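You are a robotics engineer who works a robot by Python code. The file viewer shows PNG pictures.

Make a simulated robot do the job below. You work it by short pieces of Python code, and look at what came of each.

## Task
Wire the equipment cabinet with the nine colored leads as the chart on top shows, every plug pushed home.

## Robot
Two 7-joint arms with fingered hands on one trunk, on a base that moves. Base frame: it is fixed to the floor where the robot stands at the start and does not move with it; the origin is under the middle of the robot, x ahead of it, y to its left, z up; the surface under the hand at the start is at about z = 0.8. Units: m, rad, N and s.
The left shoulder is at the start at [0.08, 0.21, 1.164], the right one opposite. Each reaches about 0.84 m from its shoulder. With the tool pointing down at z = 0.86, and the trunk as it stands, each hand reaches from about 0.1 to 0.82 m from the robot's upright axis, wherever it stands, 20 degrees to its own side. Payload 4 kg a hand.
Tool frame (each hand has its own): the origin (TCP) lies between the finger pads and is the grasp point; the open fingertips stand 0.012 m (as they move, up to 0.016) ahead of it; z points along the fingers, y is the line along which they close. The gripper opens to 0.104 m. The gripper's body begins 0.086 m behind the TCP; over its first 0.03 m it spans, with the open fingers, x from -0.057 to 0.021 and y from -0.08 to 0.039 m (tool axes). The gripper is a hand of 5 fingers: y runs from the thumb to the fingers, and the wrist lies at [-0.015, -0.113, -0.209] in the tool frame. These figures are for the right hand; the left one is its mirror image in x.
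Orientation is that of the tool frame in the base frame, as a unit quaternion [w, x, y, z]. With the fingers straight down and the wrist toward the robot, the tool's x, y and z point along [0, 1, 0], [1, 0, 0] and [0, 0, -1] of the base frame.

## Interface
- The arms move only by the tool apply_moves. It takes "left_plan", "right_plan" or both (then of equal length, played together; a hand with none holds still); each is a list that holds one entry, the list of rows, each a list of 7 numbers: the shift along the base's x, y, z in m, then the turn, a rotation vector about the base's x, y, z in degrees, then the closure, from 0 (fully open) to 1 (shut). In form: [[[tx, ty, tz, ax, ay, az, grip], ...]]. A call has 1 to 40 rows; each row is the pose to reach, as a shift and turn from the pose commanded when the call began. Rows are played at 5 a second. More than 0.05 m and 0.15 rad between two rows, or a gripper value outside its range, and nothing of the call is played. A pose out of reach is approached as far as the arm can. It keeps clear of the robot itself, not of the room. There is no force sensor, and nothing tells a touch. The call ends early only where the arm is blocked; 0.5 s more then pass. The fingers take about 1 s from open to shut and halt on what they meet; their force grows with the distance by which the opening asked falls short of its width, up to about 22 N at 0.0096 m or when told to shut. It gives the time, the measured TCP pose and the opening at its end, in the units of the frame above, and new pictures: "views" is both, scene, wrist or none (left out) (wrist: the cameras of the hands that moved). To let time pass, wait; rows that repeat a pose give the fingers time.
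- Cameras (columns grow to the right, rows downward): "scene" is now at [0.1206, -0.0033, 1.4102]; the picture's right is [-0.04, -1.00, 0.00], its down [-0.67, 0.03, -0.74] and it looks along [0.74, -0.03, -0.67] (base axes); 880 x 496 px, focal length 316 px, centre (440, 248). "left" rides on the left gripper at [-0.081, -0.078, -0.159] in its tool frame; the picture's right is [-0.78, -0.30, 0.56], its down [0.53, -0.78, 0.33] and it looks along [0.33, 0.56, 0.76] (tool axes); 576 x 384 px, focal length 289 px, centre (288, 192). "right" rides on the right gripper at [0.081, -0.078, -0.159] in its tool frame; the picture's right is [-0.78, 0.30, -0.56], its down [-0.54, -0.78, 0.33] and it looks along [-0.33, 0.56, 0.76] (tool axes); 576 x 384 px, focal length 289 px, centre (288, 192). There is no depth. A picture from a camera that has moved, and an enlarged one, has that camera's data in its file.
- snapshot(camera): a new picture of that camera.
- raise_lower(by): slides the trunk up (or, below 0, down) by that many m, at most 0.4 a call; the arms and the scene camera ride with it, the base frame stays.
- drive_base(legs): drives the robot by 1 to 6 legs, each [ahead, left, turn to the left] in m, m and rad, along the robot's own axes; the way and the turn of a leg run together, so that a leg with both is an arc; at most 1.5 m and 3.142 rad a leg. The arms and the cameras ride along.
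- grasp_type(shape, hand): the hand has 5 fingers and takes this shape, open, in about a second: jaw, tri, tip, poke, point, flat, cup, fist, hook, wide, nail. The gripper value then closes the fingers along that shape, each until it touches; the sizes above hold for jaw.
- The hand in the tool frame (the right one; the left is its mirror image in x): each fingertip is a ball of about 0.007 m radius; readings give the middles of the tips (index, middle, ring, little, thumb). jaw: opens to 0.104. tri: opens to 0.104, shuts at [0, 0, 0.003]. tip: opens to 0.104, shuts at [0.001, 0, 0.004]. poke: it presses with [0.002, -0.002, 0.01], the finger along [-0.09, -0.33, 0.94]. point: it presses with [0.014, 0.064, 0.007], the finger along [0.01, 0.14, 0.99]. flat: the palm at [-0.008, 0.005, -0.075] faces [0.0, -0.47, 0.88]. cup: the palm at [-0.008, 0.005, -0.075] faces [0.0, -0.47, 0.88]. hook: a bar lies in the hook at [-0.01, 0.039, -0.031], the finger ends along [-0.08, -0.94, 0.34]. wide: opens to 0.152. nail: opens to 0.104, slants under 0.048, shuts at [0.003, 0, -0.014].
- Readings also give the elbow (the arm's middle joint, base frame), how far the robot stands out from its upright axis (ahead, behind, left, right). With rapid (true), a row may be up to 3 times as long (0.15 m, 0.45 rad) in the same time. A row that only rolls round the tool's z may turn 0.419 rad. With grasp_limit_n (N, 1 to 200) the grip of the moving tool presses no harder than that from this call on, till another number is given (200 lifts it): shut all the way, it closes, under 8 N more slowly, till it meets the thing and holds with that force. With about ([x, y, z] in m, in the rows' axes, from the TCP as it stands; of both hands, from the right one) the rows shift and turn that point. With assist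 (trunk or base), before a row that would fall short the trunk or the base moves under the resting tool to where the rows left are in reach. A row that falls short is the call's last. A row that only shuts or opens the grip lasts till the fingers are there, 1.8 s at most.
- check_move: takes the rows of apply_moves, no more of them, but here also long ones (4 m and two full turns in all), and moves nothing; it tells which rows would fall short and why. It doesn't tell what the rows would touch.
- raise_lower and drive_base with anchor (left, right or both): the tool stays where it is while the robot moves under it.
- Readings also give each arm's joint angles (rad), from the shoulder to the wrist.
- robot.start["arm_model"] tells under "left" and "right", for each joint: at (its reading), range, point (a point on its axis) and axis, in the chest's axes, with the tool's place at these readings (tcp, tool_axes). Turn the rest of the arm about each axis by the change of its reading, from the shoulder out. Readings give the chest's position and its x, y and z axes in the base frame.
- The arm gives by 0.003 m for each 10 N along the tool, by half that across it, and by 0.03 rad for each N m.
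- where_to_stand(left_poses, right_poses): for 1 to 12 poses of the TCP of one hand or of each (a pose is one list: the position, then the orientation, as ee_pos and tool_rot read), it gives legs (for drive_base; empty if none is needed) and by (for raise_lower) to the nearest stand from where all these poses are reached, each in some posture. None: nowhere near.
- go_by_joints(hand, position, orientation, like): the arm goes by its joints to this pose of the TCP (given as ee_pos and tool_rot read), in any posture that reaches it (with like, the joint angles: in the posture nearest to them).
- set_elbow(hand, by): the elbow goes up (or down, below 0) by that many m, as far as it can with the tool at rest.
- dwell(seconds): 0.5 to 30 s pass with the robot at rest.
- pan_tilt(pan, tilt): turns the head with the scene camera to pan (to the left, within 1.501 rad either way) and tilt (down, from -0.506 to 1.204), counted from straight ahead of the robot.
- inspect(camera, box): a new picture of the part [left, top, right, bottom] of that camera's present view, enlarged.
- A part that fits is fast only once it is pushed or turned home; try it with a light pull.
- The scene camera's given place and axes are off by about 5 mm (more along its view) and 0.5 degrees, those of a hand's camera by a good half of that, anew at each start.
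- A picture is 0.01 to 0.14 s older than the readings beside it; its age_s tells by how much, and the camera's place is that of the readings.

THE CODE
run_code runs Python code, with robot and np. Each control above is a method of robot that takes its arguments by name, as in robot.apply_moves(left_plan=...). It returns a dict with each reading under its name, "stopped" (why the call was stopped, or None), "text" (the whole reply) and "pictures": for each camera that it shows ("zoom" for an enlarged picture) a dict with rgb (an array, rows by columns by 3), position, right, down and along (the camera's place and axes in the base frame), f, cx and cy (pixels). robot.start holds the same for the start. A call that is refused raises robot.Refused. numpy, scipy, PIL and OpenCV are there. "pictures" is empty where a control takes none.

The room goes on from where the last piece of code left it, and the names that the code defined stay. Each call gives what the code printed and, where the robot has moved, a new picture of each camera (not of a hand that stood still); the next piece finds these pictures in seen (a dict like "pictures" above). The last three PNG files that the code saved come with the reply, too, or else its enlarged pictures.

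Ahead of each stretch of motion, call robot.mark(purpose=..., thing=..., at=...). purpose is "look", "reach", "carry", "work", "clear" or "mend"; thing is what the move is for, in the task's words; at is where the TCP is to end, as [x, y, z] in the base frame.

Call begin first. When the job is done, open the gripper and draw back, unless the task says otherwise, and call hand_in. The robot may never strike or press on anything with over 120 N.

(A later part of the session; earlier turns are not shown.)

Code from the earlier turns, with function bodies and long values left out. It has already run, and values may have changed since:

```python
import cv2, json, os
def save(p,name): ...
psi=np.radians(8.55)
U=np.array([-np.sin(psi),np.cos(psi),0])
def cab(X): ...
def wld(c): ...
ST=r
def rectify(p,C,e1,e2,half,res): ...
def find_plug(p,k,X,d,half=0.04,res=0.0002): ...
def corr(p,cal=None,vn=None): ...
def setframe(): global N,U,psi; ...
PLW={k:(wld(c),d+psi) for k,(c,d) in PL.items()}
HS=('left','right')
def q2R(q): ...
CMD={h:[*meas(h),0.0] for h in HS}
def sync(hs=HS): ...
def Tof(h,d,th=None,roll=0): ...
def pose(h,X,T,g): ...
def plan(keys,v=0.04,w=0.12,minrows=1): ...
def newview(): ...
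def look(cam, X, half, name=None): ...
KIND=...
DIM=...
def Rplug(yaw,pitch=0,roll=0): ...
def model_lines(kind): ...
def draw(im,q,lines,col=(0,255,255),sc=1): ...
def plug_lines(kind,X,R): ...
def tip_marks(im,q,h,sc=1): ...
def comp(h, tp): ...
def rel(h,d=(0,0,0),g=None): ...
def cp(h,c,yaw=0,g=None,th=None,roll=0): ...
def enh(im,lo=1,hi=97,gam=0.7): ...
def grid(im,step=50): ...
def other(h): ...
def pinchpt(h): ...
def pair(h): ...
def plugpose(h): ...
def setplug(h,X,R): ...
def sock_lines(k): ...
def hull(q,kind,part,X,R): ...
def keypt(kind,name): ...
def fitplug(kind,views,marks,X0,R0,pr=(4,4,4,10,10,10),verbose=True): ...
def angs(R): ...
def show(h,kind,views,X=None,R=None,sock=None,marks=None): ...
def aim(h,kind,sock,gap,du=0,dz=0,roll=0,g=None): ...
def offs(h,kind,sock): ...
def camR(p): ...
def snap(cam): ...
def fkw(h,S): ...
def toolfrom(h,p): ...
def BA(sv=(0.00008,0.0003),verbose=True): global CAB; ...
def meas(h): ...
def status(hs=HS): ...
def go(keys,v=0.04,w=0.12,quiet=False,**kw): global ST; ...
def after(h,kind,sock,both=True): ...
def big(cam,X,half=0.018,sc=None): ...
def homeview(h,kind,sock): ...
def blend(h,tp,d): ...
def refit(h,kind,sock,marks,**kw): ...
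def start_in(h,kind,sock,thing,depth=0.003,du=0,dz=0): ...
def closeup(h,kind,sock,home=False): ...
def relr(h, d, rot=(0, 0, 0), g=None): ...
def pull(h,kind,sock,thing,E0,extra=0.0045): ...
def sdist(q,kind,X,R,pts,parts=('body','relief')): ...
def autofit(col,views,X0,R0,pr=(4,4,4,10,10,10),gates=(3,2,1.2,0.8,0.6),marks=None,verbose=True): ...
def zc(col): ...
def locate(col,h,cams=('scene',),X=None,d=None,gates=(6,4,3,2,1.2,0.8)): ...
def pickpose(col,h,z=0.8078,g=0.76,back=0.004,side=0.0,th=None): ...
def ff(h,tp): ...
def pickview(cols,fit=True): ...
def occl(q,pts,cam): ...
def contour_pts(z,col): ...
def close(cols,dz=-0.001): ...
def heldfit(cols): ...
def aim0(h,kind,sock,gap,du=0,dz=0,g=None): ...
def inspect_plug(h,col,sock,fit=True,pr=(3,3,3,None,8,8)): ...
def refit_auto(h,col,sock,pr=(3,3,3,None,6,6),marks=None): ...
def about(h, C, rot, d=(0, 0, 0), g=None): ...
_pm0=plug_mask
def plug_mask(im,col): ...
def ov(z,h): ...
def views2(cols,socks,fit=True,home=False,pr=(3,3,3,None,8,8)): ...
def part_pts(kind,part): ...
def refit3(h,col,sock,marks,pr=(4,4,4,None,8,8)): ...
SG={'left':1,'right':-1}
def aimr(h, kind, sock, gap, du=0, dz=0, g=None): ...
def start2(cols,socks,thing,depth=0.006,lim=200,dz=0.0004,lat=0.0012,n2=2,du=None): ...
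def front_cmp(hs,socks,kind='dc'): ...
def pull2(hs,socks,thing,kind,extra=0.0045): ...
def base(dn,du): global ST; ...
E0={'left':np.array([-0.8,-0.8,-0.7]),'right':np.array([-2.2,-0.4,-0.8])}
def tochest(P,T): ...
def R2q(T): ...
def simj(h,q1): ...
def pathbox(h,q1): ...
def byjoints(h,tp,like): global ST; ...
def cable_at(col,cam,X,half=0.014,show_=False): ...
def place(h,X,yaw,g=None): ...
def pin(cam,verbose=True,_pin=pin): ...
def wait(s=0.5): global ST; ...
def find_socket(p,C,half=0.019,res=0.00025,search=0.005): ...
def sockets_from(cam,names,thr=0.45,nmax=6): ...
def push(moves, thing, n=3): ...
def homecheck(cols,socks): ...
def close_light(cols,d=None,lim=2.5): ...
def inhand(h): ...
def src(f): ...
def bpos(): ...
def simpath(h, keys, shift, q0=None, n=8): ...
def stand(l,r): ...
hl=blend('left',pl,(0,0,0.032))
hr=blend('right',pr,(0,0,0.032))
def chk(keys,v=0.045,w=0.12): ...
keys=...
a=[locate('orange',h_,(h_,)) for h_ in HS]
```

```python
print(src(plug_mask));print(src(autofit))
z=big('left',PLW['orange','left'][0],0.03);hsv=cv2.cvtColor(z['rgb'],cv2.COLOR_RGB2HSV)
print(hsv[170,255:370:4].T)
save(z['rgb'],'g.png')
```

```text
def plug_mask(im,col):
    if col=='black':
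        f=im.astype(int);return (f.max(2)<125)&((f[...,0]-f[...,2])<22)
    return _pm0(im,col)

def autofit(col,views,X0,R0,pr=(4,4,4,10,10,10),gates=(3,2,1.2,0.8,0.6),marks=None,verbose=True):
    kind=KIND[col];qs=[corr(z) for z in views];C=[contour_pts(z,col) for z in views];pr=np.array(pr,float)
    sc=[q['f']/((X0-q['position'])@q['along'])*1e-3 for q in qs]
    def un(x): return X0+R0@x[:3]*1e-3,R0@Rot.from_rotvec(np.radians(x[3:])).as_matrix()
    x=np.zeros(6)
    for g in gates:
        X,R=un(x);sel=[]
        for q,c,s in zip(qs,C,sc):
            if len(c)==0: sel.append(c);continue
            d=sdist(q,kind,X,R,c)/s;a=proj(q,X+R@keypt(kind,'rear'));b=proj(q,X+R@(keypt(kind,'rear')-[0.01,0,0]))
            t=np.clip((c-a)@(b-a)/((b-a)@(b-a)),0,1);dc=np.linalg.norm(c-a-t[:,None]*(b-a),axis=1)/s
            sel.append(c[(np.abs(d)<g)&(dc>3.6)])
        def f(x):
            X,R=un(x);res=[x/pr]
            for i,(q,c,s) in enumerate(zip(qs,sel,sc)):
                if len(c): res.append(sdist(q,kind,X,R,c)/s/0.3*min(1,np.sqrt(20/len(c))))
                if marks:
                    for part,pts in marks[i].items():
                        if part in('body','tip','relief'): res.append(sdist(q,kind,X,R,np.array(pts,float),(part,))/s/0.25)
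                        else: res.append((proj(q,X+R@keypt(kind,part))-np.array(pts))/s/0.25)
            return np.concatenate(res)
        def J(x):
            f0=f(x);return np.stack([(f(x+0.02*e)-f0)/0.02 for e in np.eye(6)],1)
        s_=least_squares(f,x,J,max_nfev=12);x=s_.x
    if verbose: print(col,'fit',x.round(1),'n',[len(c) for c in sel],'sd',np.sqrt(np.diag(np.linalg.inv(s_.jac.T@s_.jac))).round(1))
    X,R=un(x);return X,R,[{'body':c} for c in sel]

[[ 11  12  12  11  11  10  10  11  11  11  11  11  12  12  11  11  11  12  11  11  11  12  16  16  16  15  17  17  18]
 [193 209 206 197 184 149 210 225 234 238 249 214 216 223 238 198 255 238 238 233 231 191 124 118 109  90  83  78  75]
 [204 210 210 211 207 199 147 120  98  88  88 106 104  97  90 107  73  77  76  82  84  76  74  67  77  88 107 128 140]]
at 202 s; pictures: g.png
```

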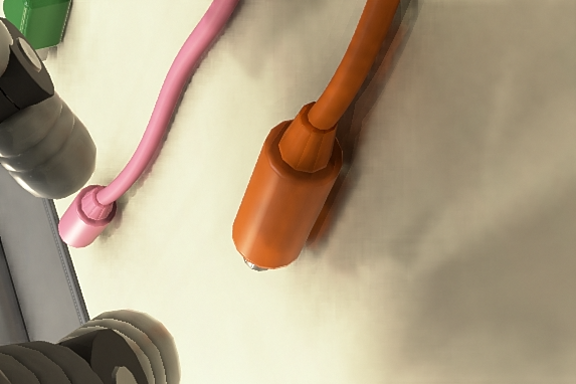

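```python
def plug_mask(im,col):
    if col=='black':
        f=im.astype(int);return (f.max(2)<125)&((f[...,0]-f[...,2])<22)
    if col=='orange':
        s=cv2.cvtColor(im,cv2.COLOR_RGB2HSV);m=((s[...,0]>=6)&(s[...,0]<=16)&(s[...,1]>np.where(s[...,2]>190,115,172))).astype(np.uint8)
        return cv2.morphologyEx(cv2.morphologyEx(m,cv2.MORPH_CLOSE,np.ones((3,3),np.uint8)),cv2.MORPH_OPEN,np.ones((3,3),np.uint8))>0
    return _pm0(im,col)
a=[locate('orange',h_,(h_,)) for h_ in HS];save(np.hstack(a),'a.png')
for h_ in HS: E0[h_]=cab(meas(h_)[0]-CMD[h_][0])*1e3
pl=ff('left',pickpose('orange','left',z=0.8083,g=0.81,back=0.0045));pr=ff('right',pickpose('orange','right',z=0.8083,g=0.81,back=0.0045,side=-0.0062))
robot.mark(purpose='reach',thing='orange lead',at=pl[0].tolist())
go([{'left':blend('left',pl,(0,0,0.011)),'right':blend('right',pr,(0.002,0,0.011)),'n':2},{'left':pl,'right':pr,'n':2}],quiet=True,grasp_limit_n=2.5)
status();print([ST[h_+'_joint angles'] for h_ in HS])
a=[locate('orange',h_,(h_,)) for h_ in HS];pickview({'left':'orange','right':'orange'})
```

```text
orange left [0.4689 0.0792 0.8061] yaw 97.8 [118]
orange right [ 0.4865 -0.4857  0.8063] yaw -89.7 [142]
left pinch [0.471  0.0753 0.8082] err mm [-1.4  0.3  1.3] deg [ 0.4 -0.   0.1] w 0.0202 idx [ 0.4 17.9  4.3] th [  0.2 -18.2   3.1]
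right pinch [ 0.481  -0.4803  0.8107] err mm [ 0.1 -1.4  3.2] deg [ 0.2 -0.4 -0.3] w 0.0206 idx [ 0.1 17.9  3.7] th [ -0.1 -18.8   3.3]
[[0.656, 1.028, -1.941, 1.731, 0.093, -1.941, 0.997], [1.045, 0.569, -1.78, 1.826, -0.485, -1.684, 0.422]]
orange left [0.4683 0.0779 0.8061] yaw 103.2 [80]
orange right [ 0.4877 -0.4868  0.8066] yaw -90.3 [112]
left pinch-plug (along, left, up) mm [-3.2 -2.1  2. ]
right pinch-plug (along, left, up) mm [-6.5 -6.7  4.1]
at 204 s; pictures: scene, right, left, a.png, g.png
```

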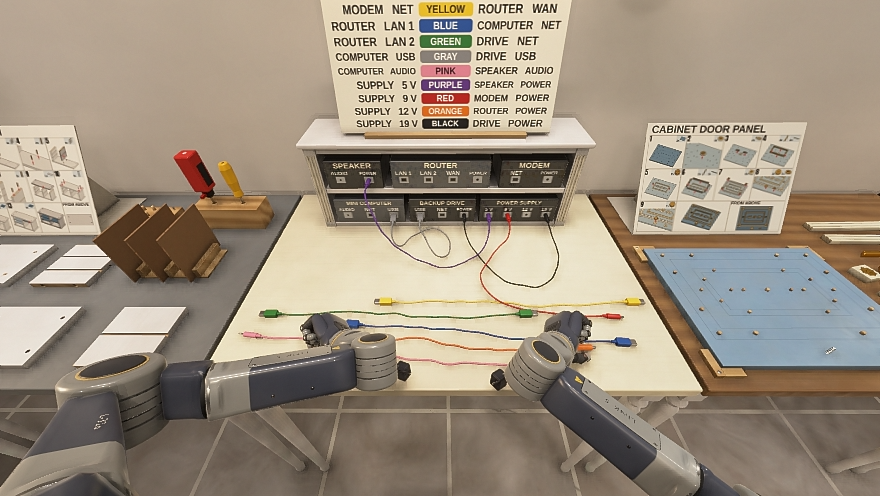

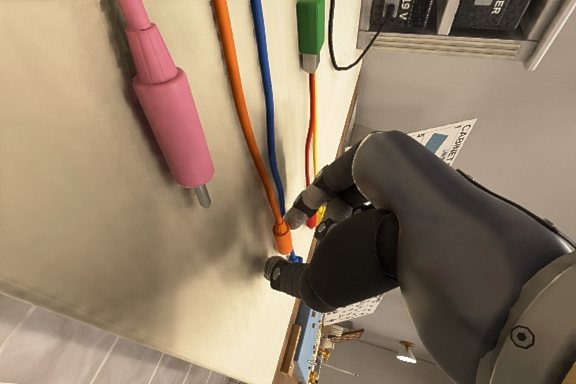

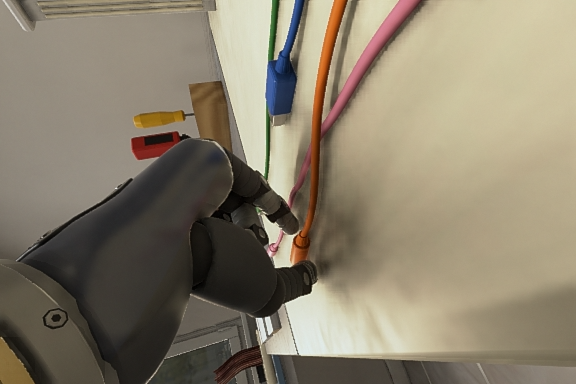

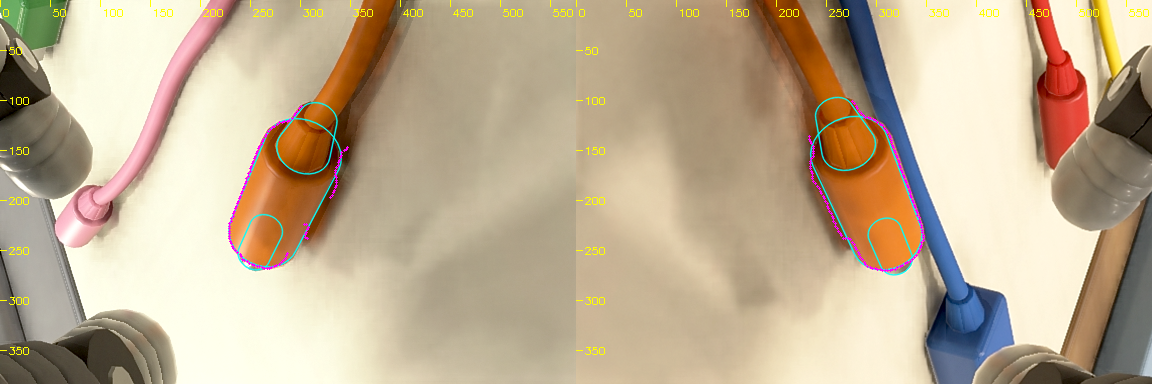

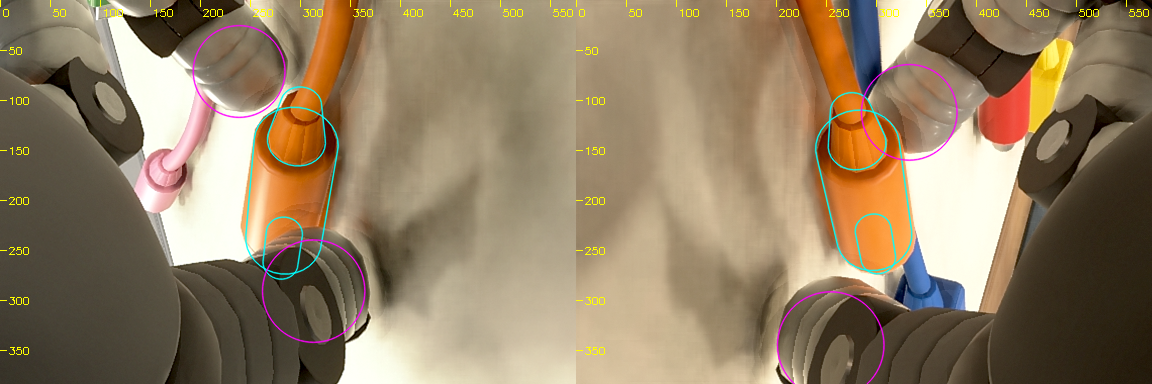

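```python
robot.mark(purpose='reach',thing='orange lead',at=CMD['left'][0].tolist())
CO={'left':'orange','right':'orange'}
PLW['orange','left']=(PLW['orange','left'][0],psi+np.radians(98.5))
close_light(CO,{'left':(-0.0005,-0.001,0.0003),'right':(0.0005,-0.002,0.0005)},lim=3)
for h_ in HS: inhand(h_)
```

```text
left pinch [0.4718 0.0752 0.809 ] err mm [-0.2  1.2  1.9] deg [ 0.4 -0.2  0.1] w 0.0045 idx [-1.9 12.3  4.9] th [  0.4 -11.1   2.9]
right pinch [ 0.4819 -0.482   0.81  ] err mm [ 0.5 -1.1  2. ] deg [ 0.1 -0.1 -0.5] w 0.0 idx [ 1.4 11.6  5.7] th [-0.3 -9.9  4. ]
orange fit [-0.7  0.  -1.2  0.   4.8  2.3] n [63] sd [0.9 0.6 0.4 0.1 1.1 1.8]
left in hand [ 3.3  0.  -4.2]
orange fit [-0.8  2.2 -3.6  0.   2.2 -2.4] n [56] sd [0.9 0.6 0.4 0.1 1.1 1.8]
right in hand [ 3.2  2.2 -6.6]
left behind centre 3.6  above pinch line -4.0  toward index 0.1  rel tilt 55.1
right behind centre 3.4  above pinch line -6.4  toward index 2.3  rel tilt 52.1
at 205 s; pictures: scene, right, left, g.png
```

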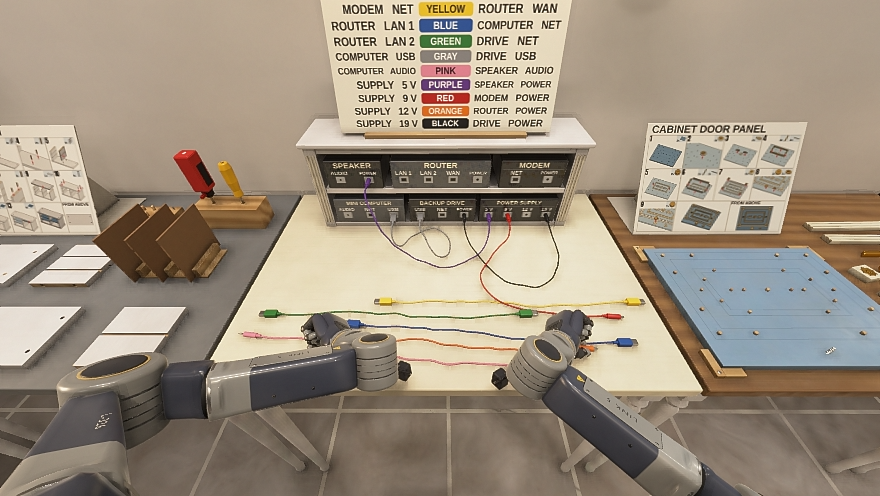

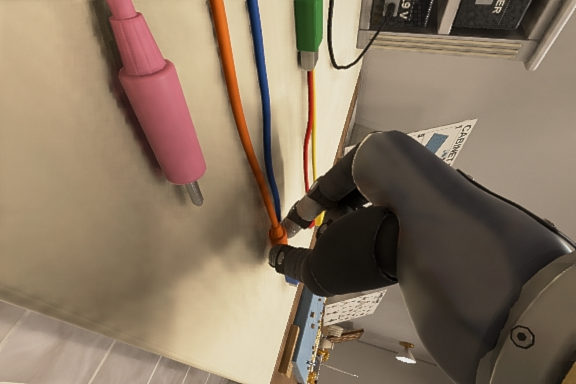

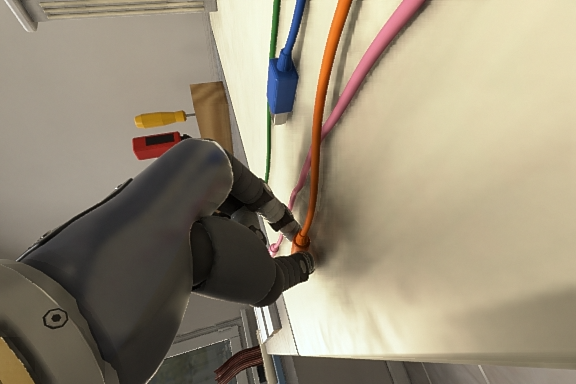

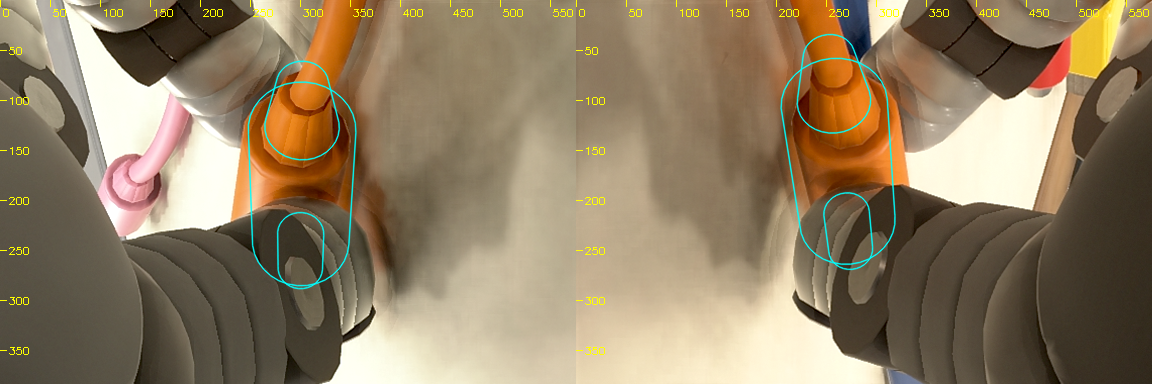

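```python
def tipmid(h):
    P,T=meas(h);ft=np.array(ST[h+'_fingertips']);return P+T@((ft[0]+ft[4])/2)
def prior_table(h,col,back=0.0035):
    X,d=PLW[col,h];R=Rplug(d);Y=pinchpt(h)+R[:,0]*back;Y=Y+R[:,1]*((tipmid(h)-Y)@R[:,1]);Y[2]=zc(col);setplug(h,Y,R);return Y,R
for h_ in HS: prior_table(h_,'orange');inhand(h_)
E0['left']=np.array([-1.3,0.3,0.8]);E0['right']=np.array([0,-1.2,1.0])
tl=place('left',wld([0.5055,0.079,0.8135]),psi+np.radians(89));tr=place('right',wld([0.5030,-0.484,0.8135]),psi-np.radians(90))
robot.mark(purpose='carry',thing='orange lead',at=tl[0].tolist())
go([{'left':rel('left',(0.002,0,0.012)),'right':rel('right',(0.001,0,0.012)),'n':2},{'left':tl,'right':tr,'n':2}],quiet=True)
status()
save(np.hstack([show(h_,'dc',[big(h_,plugpose(h_)[0],0.028)]) for h_ in HS]),'g.png')
```

```text
left behind centre 3.5  above pinch line -3.2  toward index 0.6  rel tilt 50.4
right behind centre 3.5  above pinch line -4.2  toward index 0.8  rel tilt 49.9
left pinch [0.5029 0.0741 0.8164] err mm [-3.2 -1.1  0.5] deg [ 0.   0.2 -0.2] w 0.0052 idx [-0.2 11.5  5.5] th [  0.8 -12.2   3.4]
right pinch [ 0.5012 -0.4797  0.8169] err mm [-0.9 -0.4  0.1] deg [-0.   0.3 -0.3] w 0.0 idx [ 1.  10.2  5.3] th [ -0.3 -10.1   3.6]
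at 207 s; pictures: scene, right, left, g.png
```

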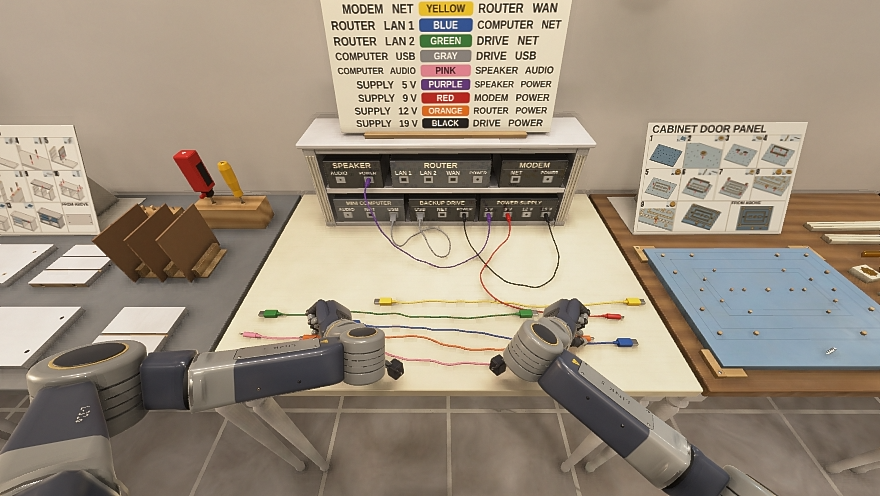

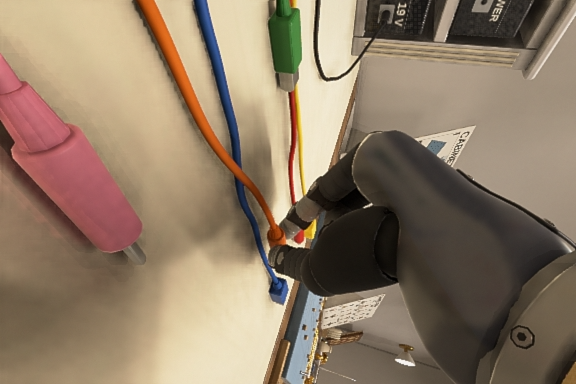

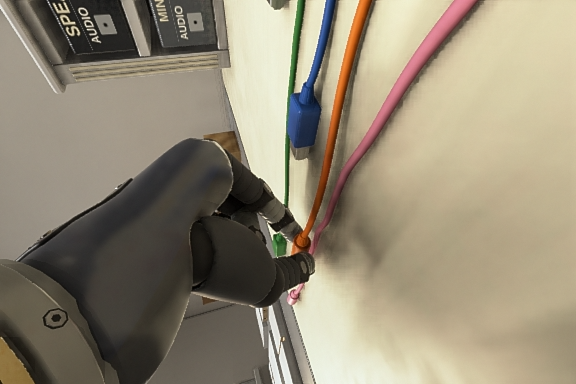

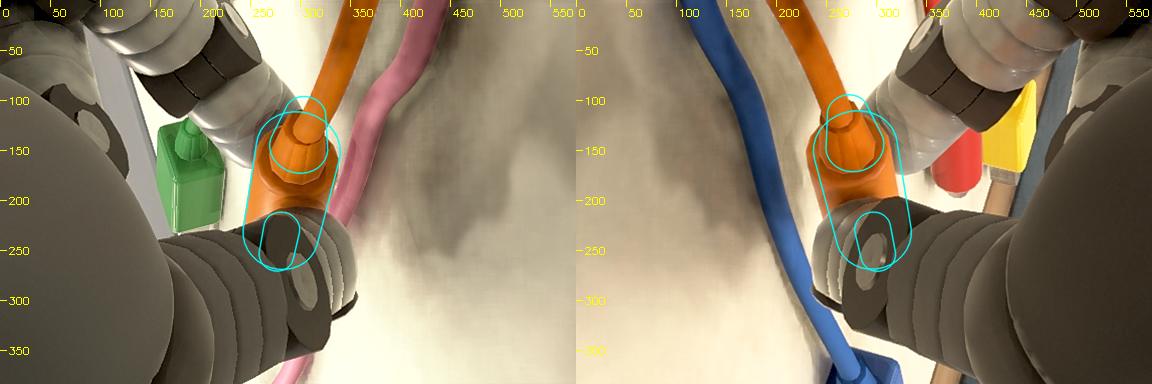

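```python
STEP={'left':'pink','right':'blue'};out=[]
pin('scene')
for h_ in HS:
    X,R=plugpose(h_);z=big(h_,X,0.028);X,R,m=autofit('orange',[z],X,R,pr=(1,1,1.5,0.1,2,2));setplug(h_,X,R);print(h_,cab(X),angs(R));inhand(h_)
    for du in(-0.04,-0.02,0.0,0.03,0.05):
        try: cable_at(STEP[h_],h_,X+du*SG[h_]*U,half=0.008)
        except Exception as e: print('x')
    for du in(0.035,0.05): cable_at(STEP[h_],'scene',X+du*SG[h_]*U,half=0.008)
    out.append(show(h_,'dc',[z],marks=m))
s=[show(h_,'dc',[big('scene',plugpose(h_)[0],0.04)]) for h_ in HS]
save(np.vstack([np.hstack(out),np.hstack(s)]),'g.png')
```

```text
pin scene88 5 [ 0.1  0.   0.  -0.1  0.2  0.3] rms 0.12
orange fit [ 1.5  0.8  0.7 -0.  -0.7 -1.8] n [52] sd [0.8 0.5 0.4 0.1 1.4 1.7]
left [0.5028 0.0791 0.8139] [87.1  0.7  0.3]
left behind centre 4.9  above pinch line -2.6  toward index -0.3  rel tilt 49.7
pink left cord at [0.5009 0.0391 0.802 ] yaw 89.7
pink left cord at [0.5043 0.0588 0.802 ] yaw 77.9
pink left cord at [0.5053 0.079  0.802 ] yaw 88.1
pink left cord at [0.5113 0.106  0.802 ] yaw 69.8
code87:8: RuntimeWarning: Mean of empty slice.
  s=P[np.linalg.norm(P-c,axis=1)<half];c0=s.mean(0);v=np.linalg.svd(s-c0,full_matrices=False)[2][0];c=c0-(c0@v)*v
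numpy/_core/_methods.py:136: RuntimeWarning: invalid value encountered in divide
  ret = um.true_divide(
x
pink scene cord at [0.5079 0.1134 0.802 ] yaw 82.0
pink scene cord at [0.5083 0.1293 0.802 ] yaw 91.8
orange fit [ 0.6 -0.2 -0.6 -0.  -1.1  1.2] n [56] sd [0.8 0.5 0.3 0.1 1.4 1.7]
right [ 0.5019 -0.4838  0.812 ] [-89.1   1.1  -0.4]
right behind centre 4.0  above pinch line -5.0  toward index 0.6  rel tilt 48.8
blue right cord at [ 0.4956 -0.4445  0.802 ] yaw 96.1
blue right cord at [ 0.4959 -0.4634  0.802 ] yaw 86.2
blue right cord at [ 0.4949 -0.4838  0.802 ] yaw 90.0
blue right cord at [ 0.4954 -0.5138  0.802 ] yaw 89.7
blue right cord at [ 0.4978 -0.5342  0.802 ] yaw 95.7
blue scene cord at [ 0.497  -0.5191  0.802 ] yaw 93.5
blue scene cord at [ 0.4978 -0.534   0.802 ] yaw 93.3
at 207 s; pictures: g.png
```

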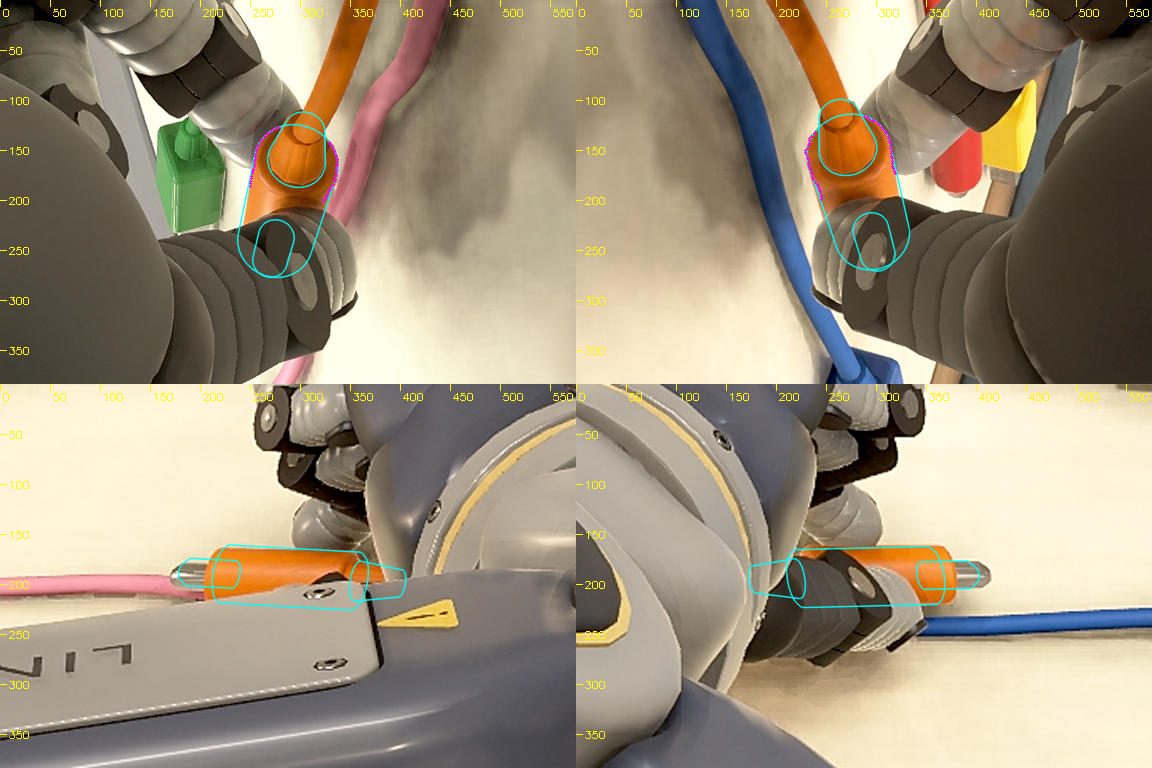

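```python
robot.mark(purpose='work',thing='orange lead',at=rel('left',(0.0025,0,-0.0078))[0].tolist())
go([{'left':rel('left',(0.0026,0,-0.001)),'right':rel('right',(-0.0062,0,0.0)),'n':1},{'left':rel('left',(0.0026,0,-0.0078)),'right':rel('right',(-0.0062,0,-0.008)),'n':3}],quiet=True)
status();out=[]
for h_ in HS:
    X,R=plugpose(h_);X[2]=0.8095;z=big(h_,X,0.024);X,R,m=autofit('orange',[z],X,R,pr=(0.6,1,2,0.1,2,2));setplug(h_,X,R);print(h_,cab(X),angs(R));inhand(h_);out.append(show(h_,'dc',[z],marks=m))
s=[show(h_,'dc',[big('scene',plugpose(h_)[0],0.04)]) for h_ in HS]
save(np.vstack([np.hstack(out),np.hstack(s)]),'g.png')
```

```text
left pinch [0.5053 0.0748 0.808 ] err mm [-3.4 -0.4 -0.1] deg [-0.   0.2 -0.1] w 0.0053 idx [-0.4  9.4  3.7] th [  0.6 -12.3   1.9]
right pinch [ 0.4958 -0.4781  0.8122] err mm [-0.1  1.2  3.5] deg [-0.1  0.1 -0.2] w 0.0 idx [ 1.  10.2  5.3] th [ -1.8 -11.7   4.3]
orange fit [-0.1 -1.1 -1.9 -0.  -0.3  0.7] n [62] sd [0.6 0.4 0.3 0.1 1.4 1.7]
left [0.5063 0.0796 0.8076] [87.9  1.   0.2]
left behind centre 4.9  above pinch line -0.5  toward index 0.8  rel tilt 49.3
orange fit [ 0.3 -1.3  0.2 -0.  -2.2  2.9] n [61] sd [0.6 0.4 0.3 0.1 1.4 1.6]
right [ 0.4952 -0.4825  0.8097] [-86.1   3.4  -0.2]
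right behind centre 4.2  above pinch line -2.7  toward index -0.9  rel tilt 46.4
at 208 s; pictures: scene, right, left, g.png
```

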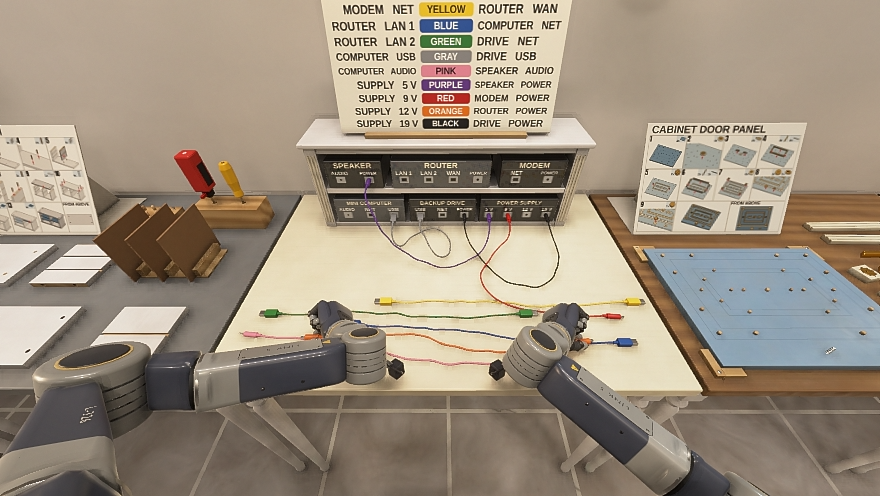

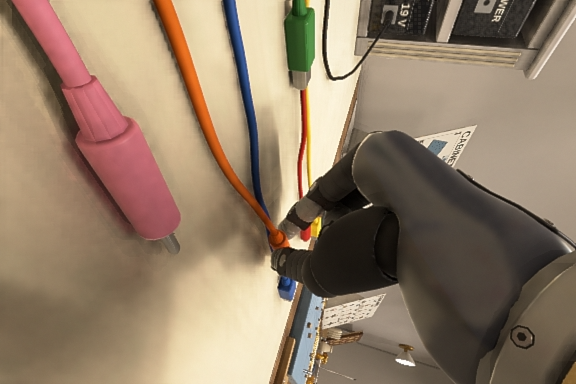

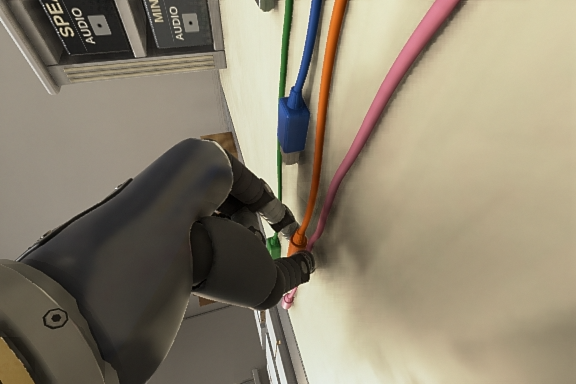

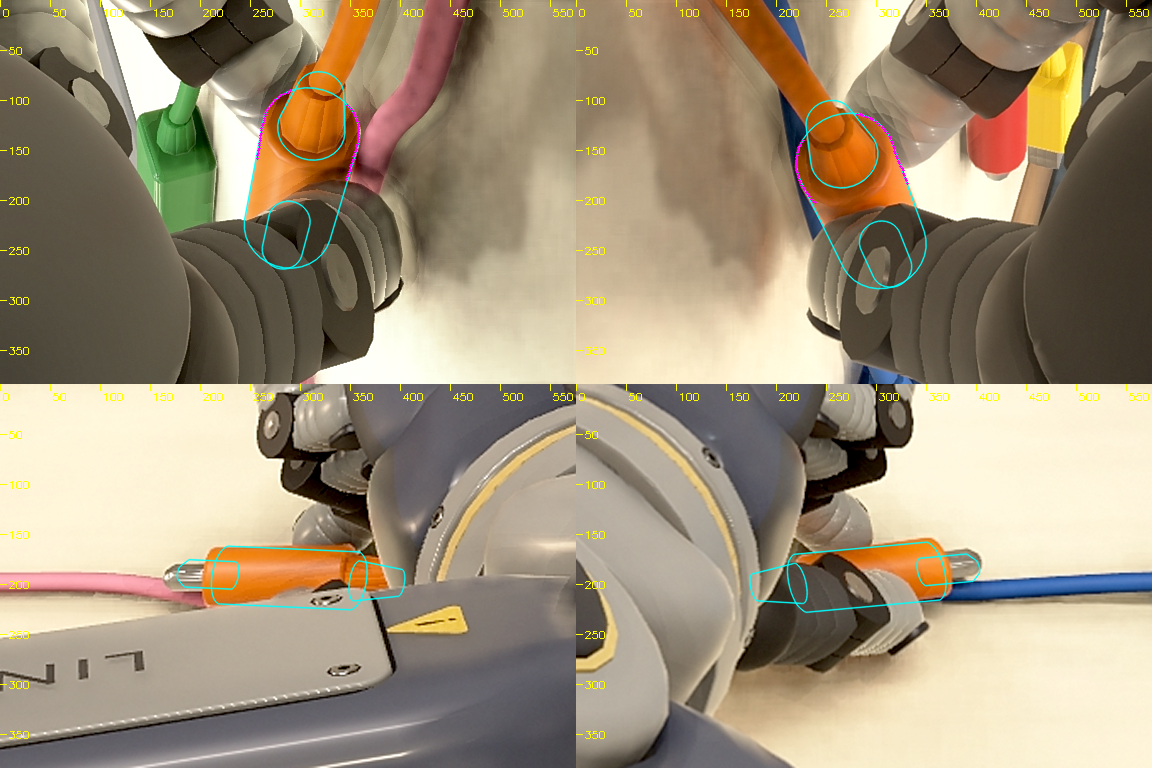

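```python
h='right'
go([{h:rel(h,(0,0,-0.002)),'n':2}],quiet=True)
status();out=[]
for h_ in HS:
    X,R=plugpose(h_);z=big(h_,X,0.024);X,R,m=autofit('orange',[z],X,R,pr=(0.6,1,2,0.1,2,2));setplug(h_,X,R);print(h_,cab(X),angs(R));inhand(h_);out.append(show(h_,'dc',[z],marks=m))
save(np.hstack(out),'g.png')
```

```text
left pinch [0.5071 0.0743 0.809 ] err mm [-1.6 -0.9  0.9] deg [ 0.1  0.1 -0.1] w 0.0071 idx [-0.4  9.4  3.7] th [ -0.8 -11.4   2.3]
right pinch [ 0.4952 -0.4796  0.811 ] err mm [-0.7 -0.3  4.3] deg [-0.1  0.1 -0.2] w 0.0 idx [1.2 9.  5.1] th [ -1.8 -11.7   4.3]
orange fit [ 0.1  0.2  0.  -0.   0.1 -0.1] n [50] sd [0.6 0.4 0.4 0.1 1.7 1.8]
left [0.5079 0.0793 0.8086] [87.7  1.1  0.1]
left behind centre 5.0  above pinch line -0.5  toward index 0.5  rel tilt 49.4
orange fit [ 0.  -0.2 -0.8  0.   0.9 -0.5] n [64] sd [0.6 0.4 0.3 0.1 1.4 1.6]
right [ 0.4944 -0.4841  0.8077] [-86.6   2.6  -0.2]
right behind centre 4.3  above pinch line -3.5  toward index -1.1  rel tilt 47.3
at 209 s; pictures: scene, g.png
```

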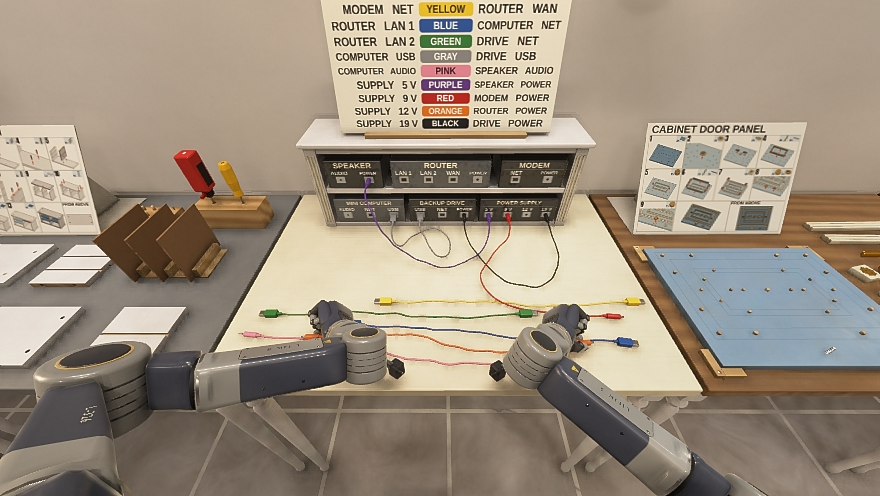

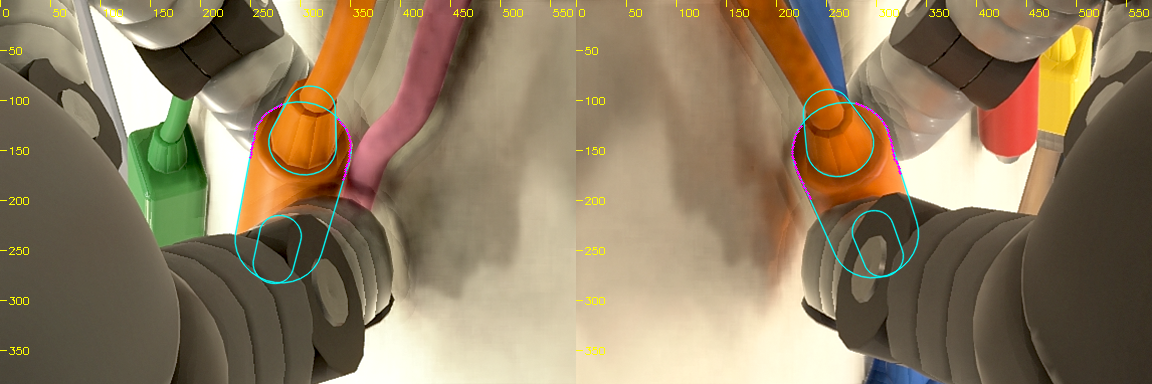

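```python
X,R=plugpose('right');pin('scene')
for du in(-0.05,-0.035,-0.025): cable_at('blue','right',X-du*U,half=0.006)
for du in(0.025,0.035,0.05): cable_at('blue','scene',X-du*U,half=0.006)
save(np.hstack([show('right','dc',[big('scene',X-0.01*U,0.035)]),show('right','dc',[big('right',X,0.05)])]),'g.png')
```

```text
pin scene90 5 [ 0.1  0.  -0.1 -0.1  0.4  0.2] rms 0.16
blue right cord at [ 0.5002 -0.4342  0.802 ] yaw 89.2
blue right cord at [ 0.5016 -0.448   0.802 ] yaw 98.6
blue right cord at [ 0.5032 -0.4575  0.802 ] yaw 100.4
blue scene cord at [ 0.5036 -0.5096  0.802 ] yaw 86.7
blue scene cord at [ 0.5035 -0.5188  0.802 ] yaw 91.7
blue scene cord at [ 0.5034 -0.5346  0.802 ] yaw 87.0
at 209 s; pictures: g.png
```

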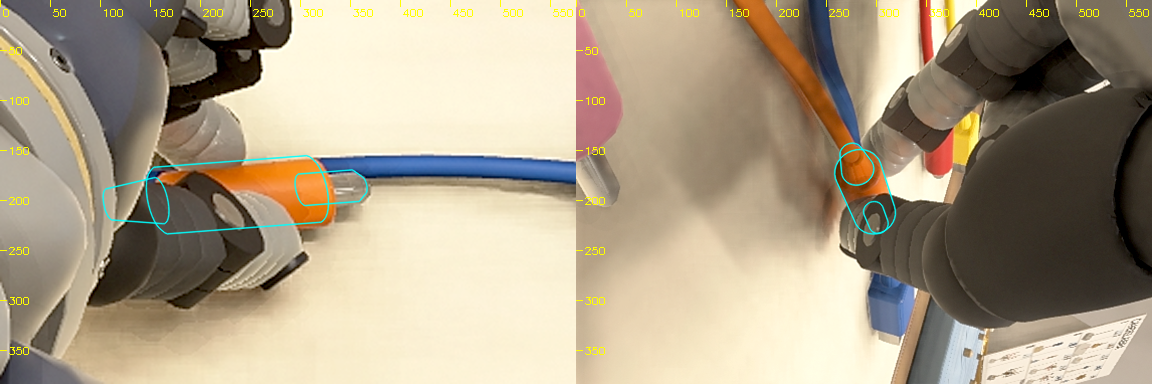

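```python
h='right';E0[h]=np.array([-0.7,-0.3,0.3])
tr=place(h,wld([0.5042,-0.485,0.8132]),psi-np.radians(79))
robot.mark(purpose='mend',thing='orange lead',at=tr[0].tolist())
go([{h:rel(h,(0.001,0,0.0105)),'n':1.5},{h:tr,'n':1.5}],grasp_limit_n=2)
def stepview(h,col,step):
    X,R=plugpose(h);z=big(h,X,0.028);s=big('scene',X,0.035)
    X,R,m=autofit(col,[z],X,R,pr=(0.6,1,1.5,0.1,2,2));setplug(h,X,R);print(h,cab(X),angs(R),'pinch',cab(pinchpt(h)));inhand(h)
    for du in(-0.035,-0.02,-0.005):
        try: cable_at(step,h,X+du*R[:,0],half=0.007)
        except Exception as e: print('x')
    for du in(0.025,0.04): cable_at(step,'scene',X+du*R[:,0],half=0.007)
    return np.hstack([show(h,KIND[col],[z],marks=m),show(h,KIND[col],[s])])
pin('scene');save(stepview(h,'orange','blue'),'g.png')
```

```text
right pinch [ 0.5031 -0.4832  0.8175] err mm [-2.  -2.9  1.1] deg [ 0.   0.1 -0.4] w 0.0 idx [0.5 4.5 3.9] th [-1.4 -7.3  2.8]
pin scene91 5 [ 0.1  0.   0.  -0.1  0.3  0.3] rms 0.14
orange fit [0. 0. 0. 0. 0. 0.] n [0] sd [0.6 1.  1.5 0.1 2.  2. ]
right [ 0.5028 -0.4876  0.814 ] [-79.4  -0.1  -0.1] pinch [ 0.5031 -0.4832  0.8175]
right behind centre 4.3  above pinch line -3.5  toward index -1.1  rel tilt 47.3
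blue right cord at [ 0.5029 -0.4516  0.802 ] yaw 103.9
blue right cord at [ 0.4994 -0.4679  0.802 ] yaw 96.1
blue right cord at [ 0.4983 -0.483   0.802 ] yaw 95.0
blue scene cord at [ 0.5021 -0.5123  0.802 ] yaw 91.7
blue scene cord at [ 0.5024 -0.5269  0.802 ] yaw 90.4
at 210 s; pictures: scene, right, g.png
```

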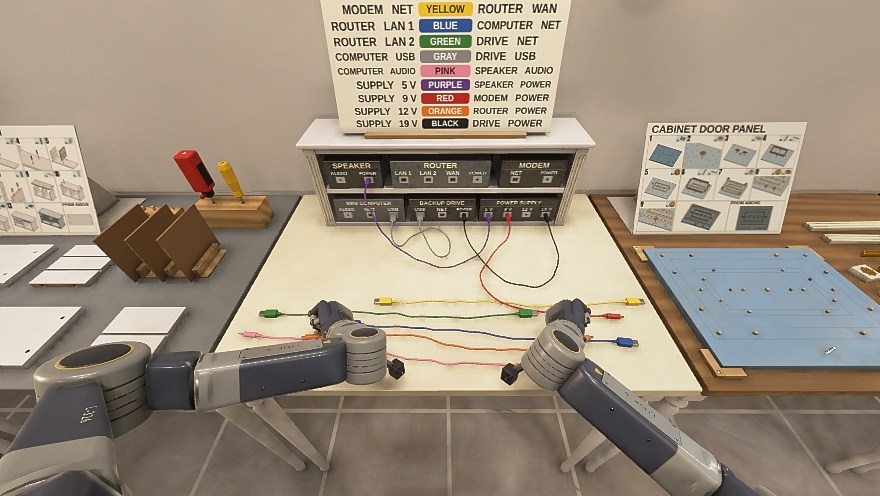

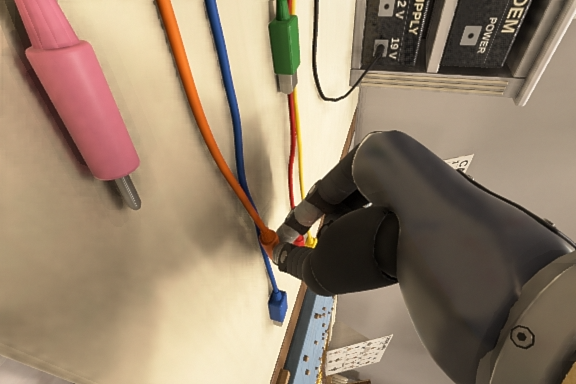

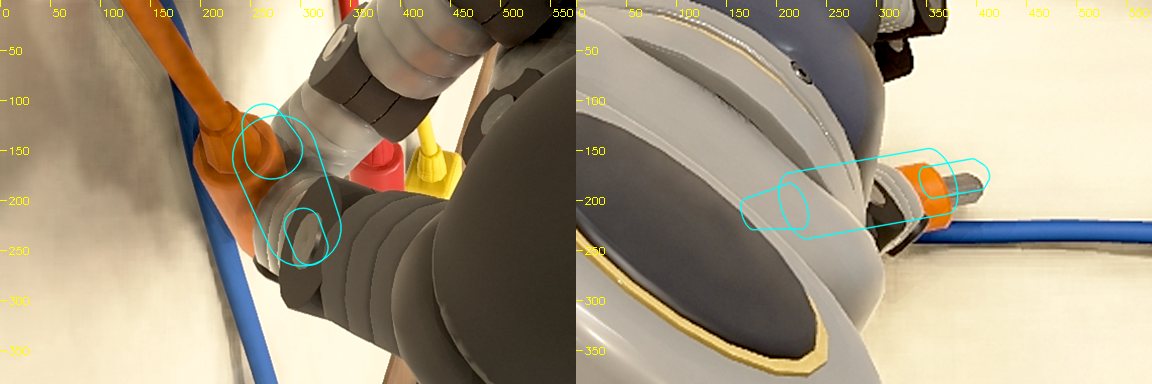

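```python
X0=wld([0.502,-0.486,0.808]);R0=Rplug(psi-np.radians(82))
vs=[big('right',X0,0.024),big('scene',X0-0.012*U,0.02)]
X,R,m=autofit('orange',vs,X0,R0,pr=(3,3,3,0.1,8,8),gates=(4,3,2,1.2,0.8));print(cab(X),angs(R))
save(np.hstack([show('right','dc',vs,X,R,marks=m)]),'g.png');save(np.hstack([enh(v['rgb']) if v['rgb'].shape[0]==384 else cv2.resize(enh(v['rgb']),(681,384)) for v in vs]),'a.png')
```

```text
orange fit [ 1.6 -0.1  1.5 -0.  -4.2  3.5] n [68, 82] sd [0.5 0.4 0.6 0.1 2.2 0.9]
[ 0.5021 -0.4876  0.8095] [-78.5   4.2  -0.1]
at 210 s; pictures: g.png, a.png
```

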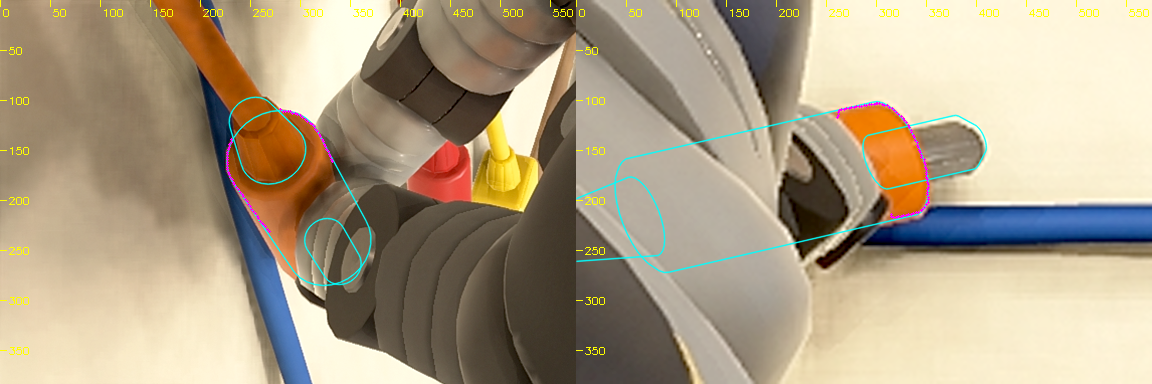

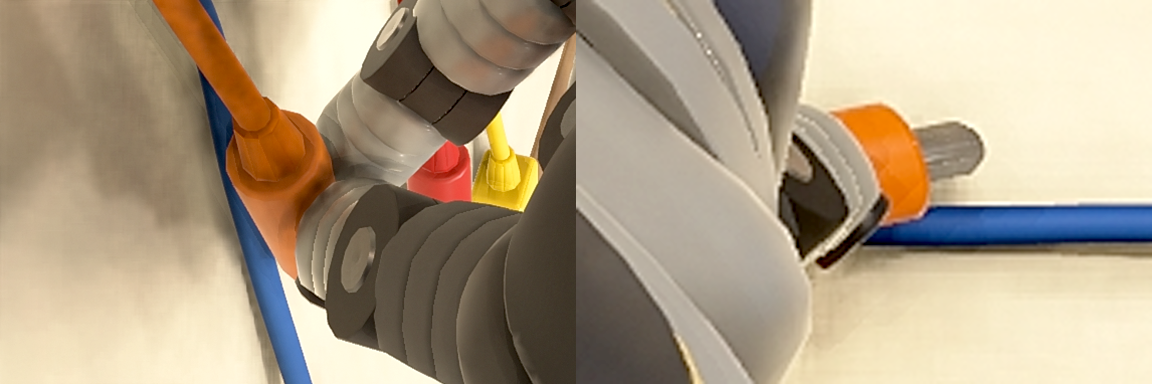

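```python
h='right'
robot.mark(purpose='mend',thing='orange lead',at=rel(h,(-0.001,0,-0.0075))[0].tolist())
go([{h:rel(h,(-0.0005,0,-0.001),0.85),'n':1},{h:rel(h,(-0.001,0,-0.0074),0.85),'n':2},{h:rel(h,(-0.001,0,-0.0074),1.0),'n':1}],grasp_limit_n=4)
X0=X.copy();z=big(h,X,0.024);X,R,m=autofit('orange',[z],X,R,pr=(1,2,2,0.1,3,4));setplug(h,X,R);print(cab(X),angs(R));inhand(h)
save(np.hstack([show(h,'dc',[z],marks=m),show(h,'dc',[big('scene',X,0.035)])]),'g.png')
```

```text
right pinch [ 0.5024 -0.4822  0.8109] err mm [-1.7 -1.9  1.9] deg [ 0.   0.2 -0.5] w 0.0069 idx [ 1.6 10.4  4. ] th [  0.3 -13.4   2. ]
orange fit [ 0.3  0.9  1.8 -0.   2.5 -2.3] n [55] sd [0.9 0.7 0.5 0.1 2.2 3. ]
[ 0.503  -0.4876  0.8114] [-80.8   1.6  -0. ]
right behind centre 5.5  above pinch line 0.4  toward index -0.2  rel tilt 45.7
at 212 s; pictures: scene, right, g.png
```

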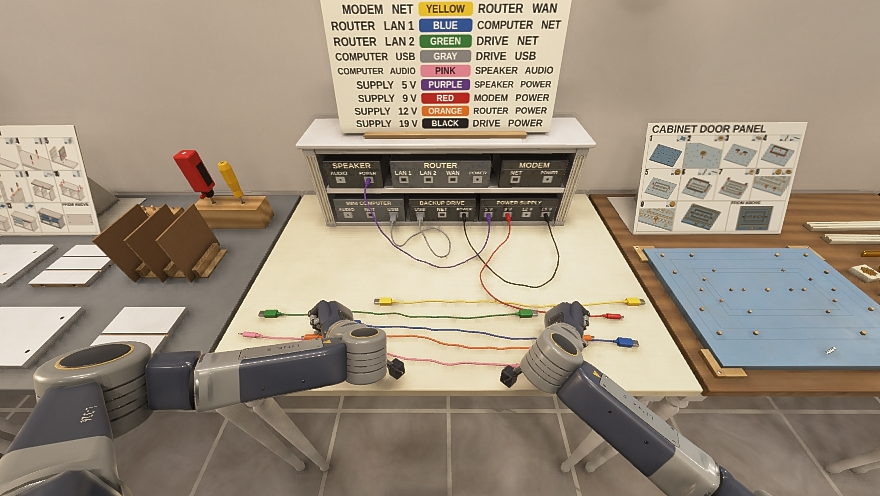

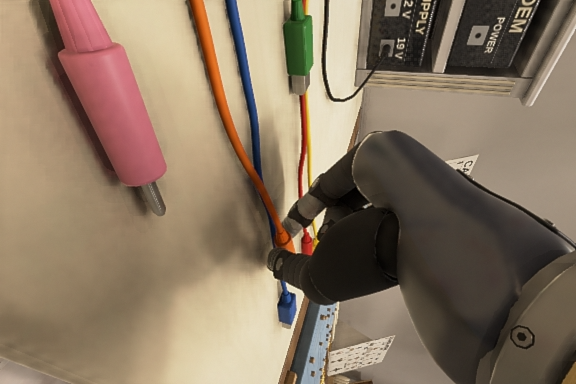

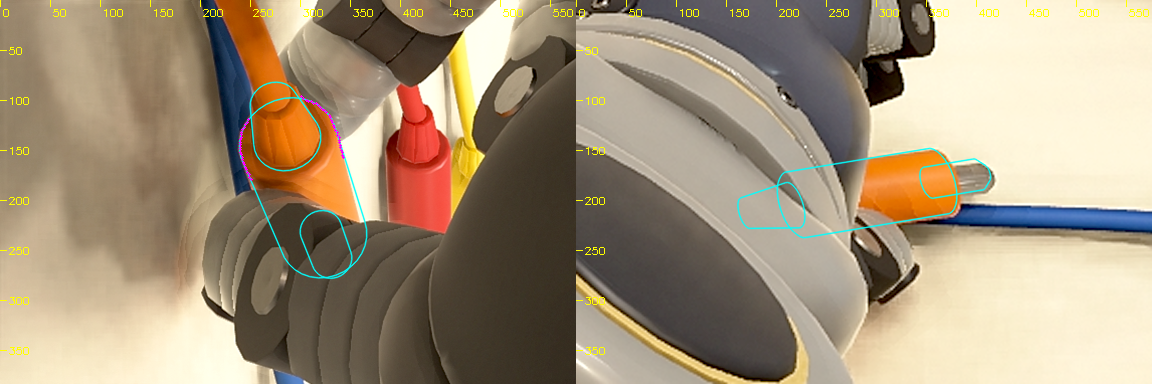

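```python
keys=[{'left':rel('left',(0.002,-0.006,0.025)),'right':rel('right',(0.002,0.006,0.025)),'n':2},
{'left':cp('left',(0.56,0.0,0.885),50,None,50),'right':cp('right',(0.585,-0.42,0.885),-45,None,48)},
{'left':cp('left',(0.645,-0.115,0.895),0,None,46),'right':cp('right',(0.675,-0.345,0.885),0,None,46)}]
for h_ in HS: print(simpath(h_,[k[h_] for k in keys],(0,0)))
print(chk(keys))
robot.mark(purpose='carry',thing='orange lead',at=keys[-1]['right'][0].tolist())
go(keys,v=0.04,grasp_limit_n=6);print([ST[h_+'_joint angles'] for h_ in HS])
def handfit(cols,pr=(0.6,1,1.5,None,3,3)):
    out=[]
    for h_,col in cols.items():
        p=list(pr);p[3]=3 if 'h' in DIM[KIND[col]] else 0.1
        X,R=plugpose(h_);z=big(h_,X,0.024);X,R,m=autofit(col,[z],X,R,pr=p);setplug(h_,X,R);inhand(h_);out.append(show(h_,KIND[col],[z],marks=m))
    save(np.hstack(out),'g.png')
handfit(CO)
```

```text
(array([ 0.55,  1.75, -2.2 ,  1.49,  0.45,  0.02,  0.34]), np.float64(0.0), np.float64(0.37))
(array([ 0.84,  1.24, -1.59,  1.35,  1.68, -0.56, -1.57]), np.float64(0.0), np.float64(0.93))
OK
left pinch [ 0.6424 -0.117   0.8968] err mm [-2.6 -2.   1.8] deg [ 0.2 -0.1 -0.1] w 0.0048 idx [-1.5  9.2  4.5] th [  0.3 -12.    2.9]
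right pinch [ 0.6775 -0.3483  0.8859] err mm [ 2.5 -3.3  0.9] deg [ 0.1  0.1 -0.2] w 0.003 idx [0.8 8.9 5.7] th [  0.2 -11.7   2.8]
[[0.562, 1.765, -2.187, 1.52, 0.534, 0.005, 0.257], [0.853, 1.325, -1.679, 1.372, 1.787, -0.49, -1.574]]
orange fit [ 0.3  0.8 -0.7  0.   0.6 -1.9] n [54] sd [0.6 0.5 0.4 0.1 2.1 2.3]
left behind centre 5.3  above pinch line -1.2  toward index -0.5  rel tilt 49.9
orange fit [ 0.1 -0.3 -0.9 -0.   0.1 -0.2] n [46] sd [0.6 0.5 0.5 0.1 2.4 2.4]
right behind centre 5.6  above pinch line -0.5  toward index -0.5  rel tilt 45.8
at 216 s; pictures: scene, right, left, g.png
```

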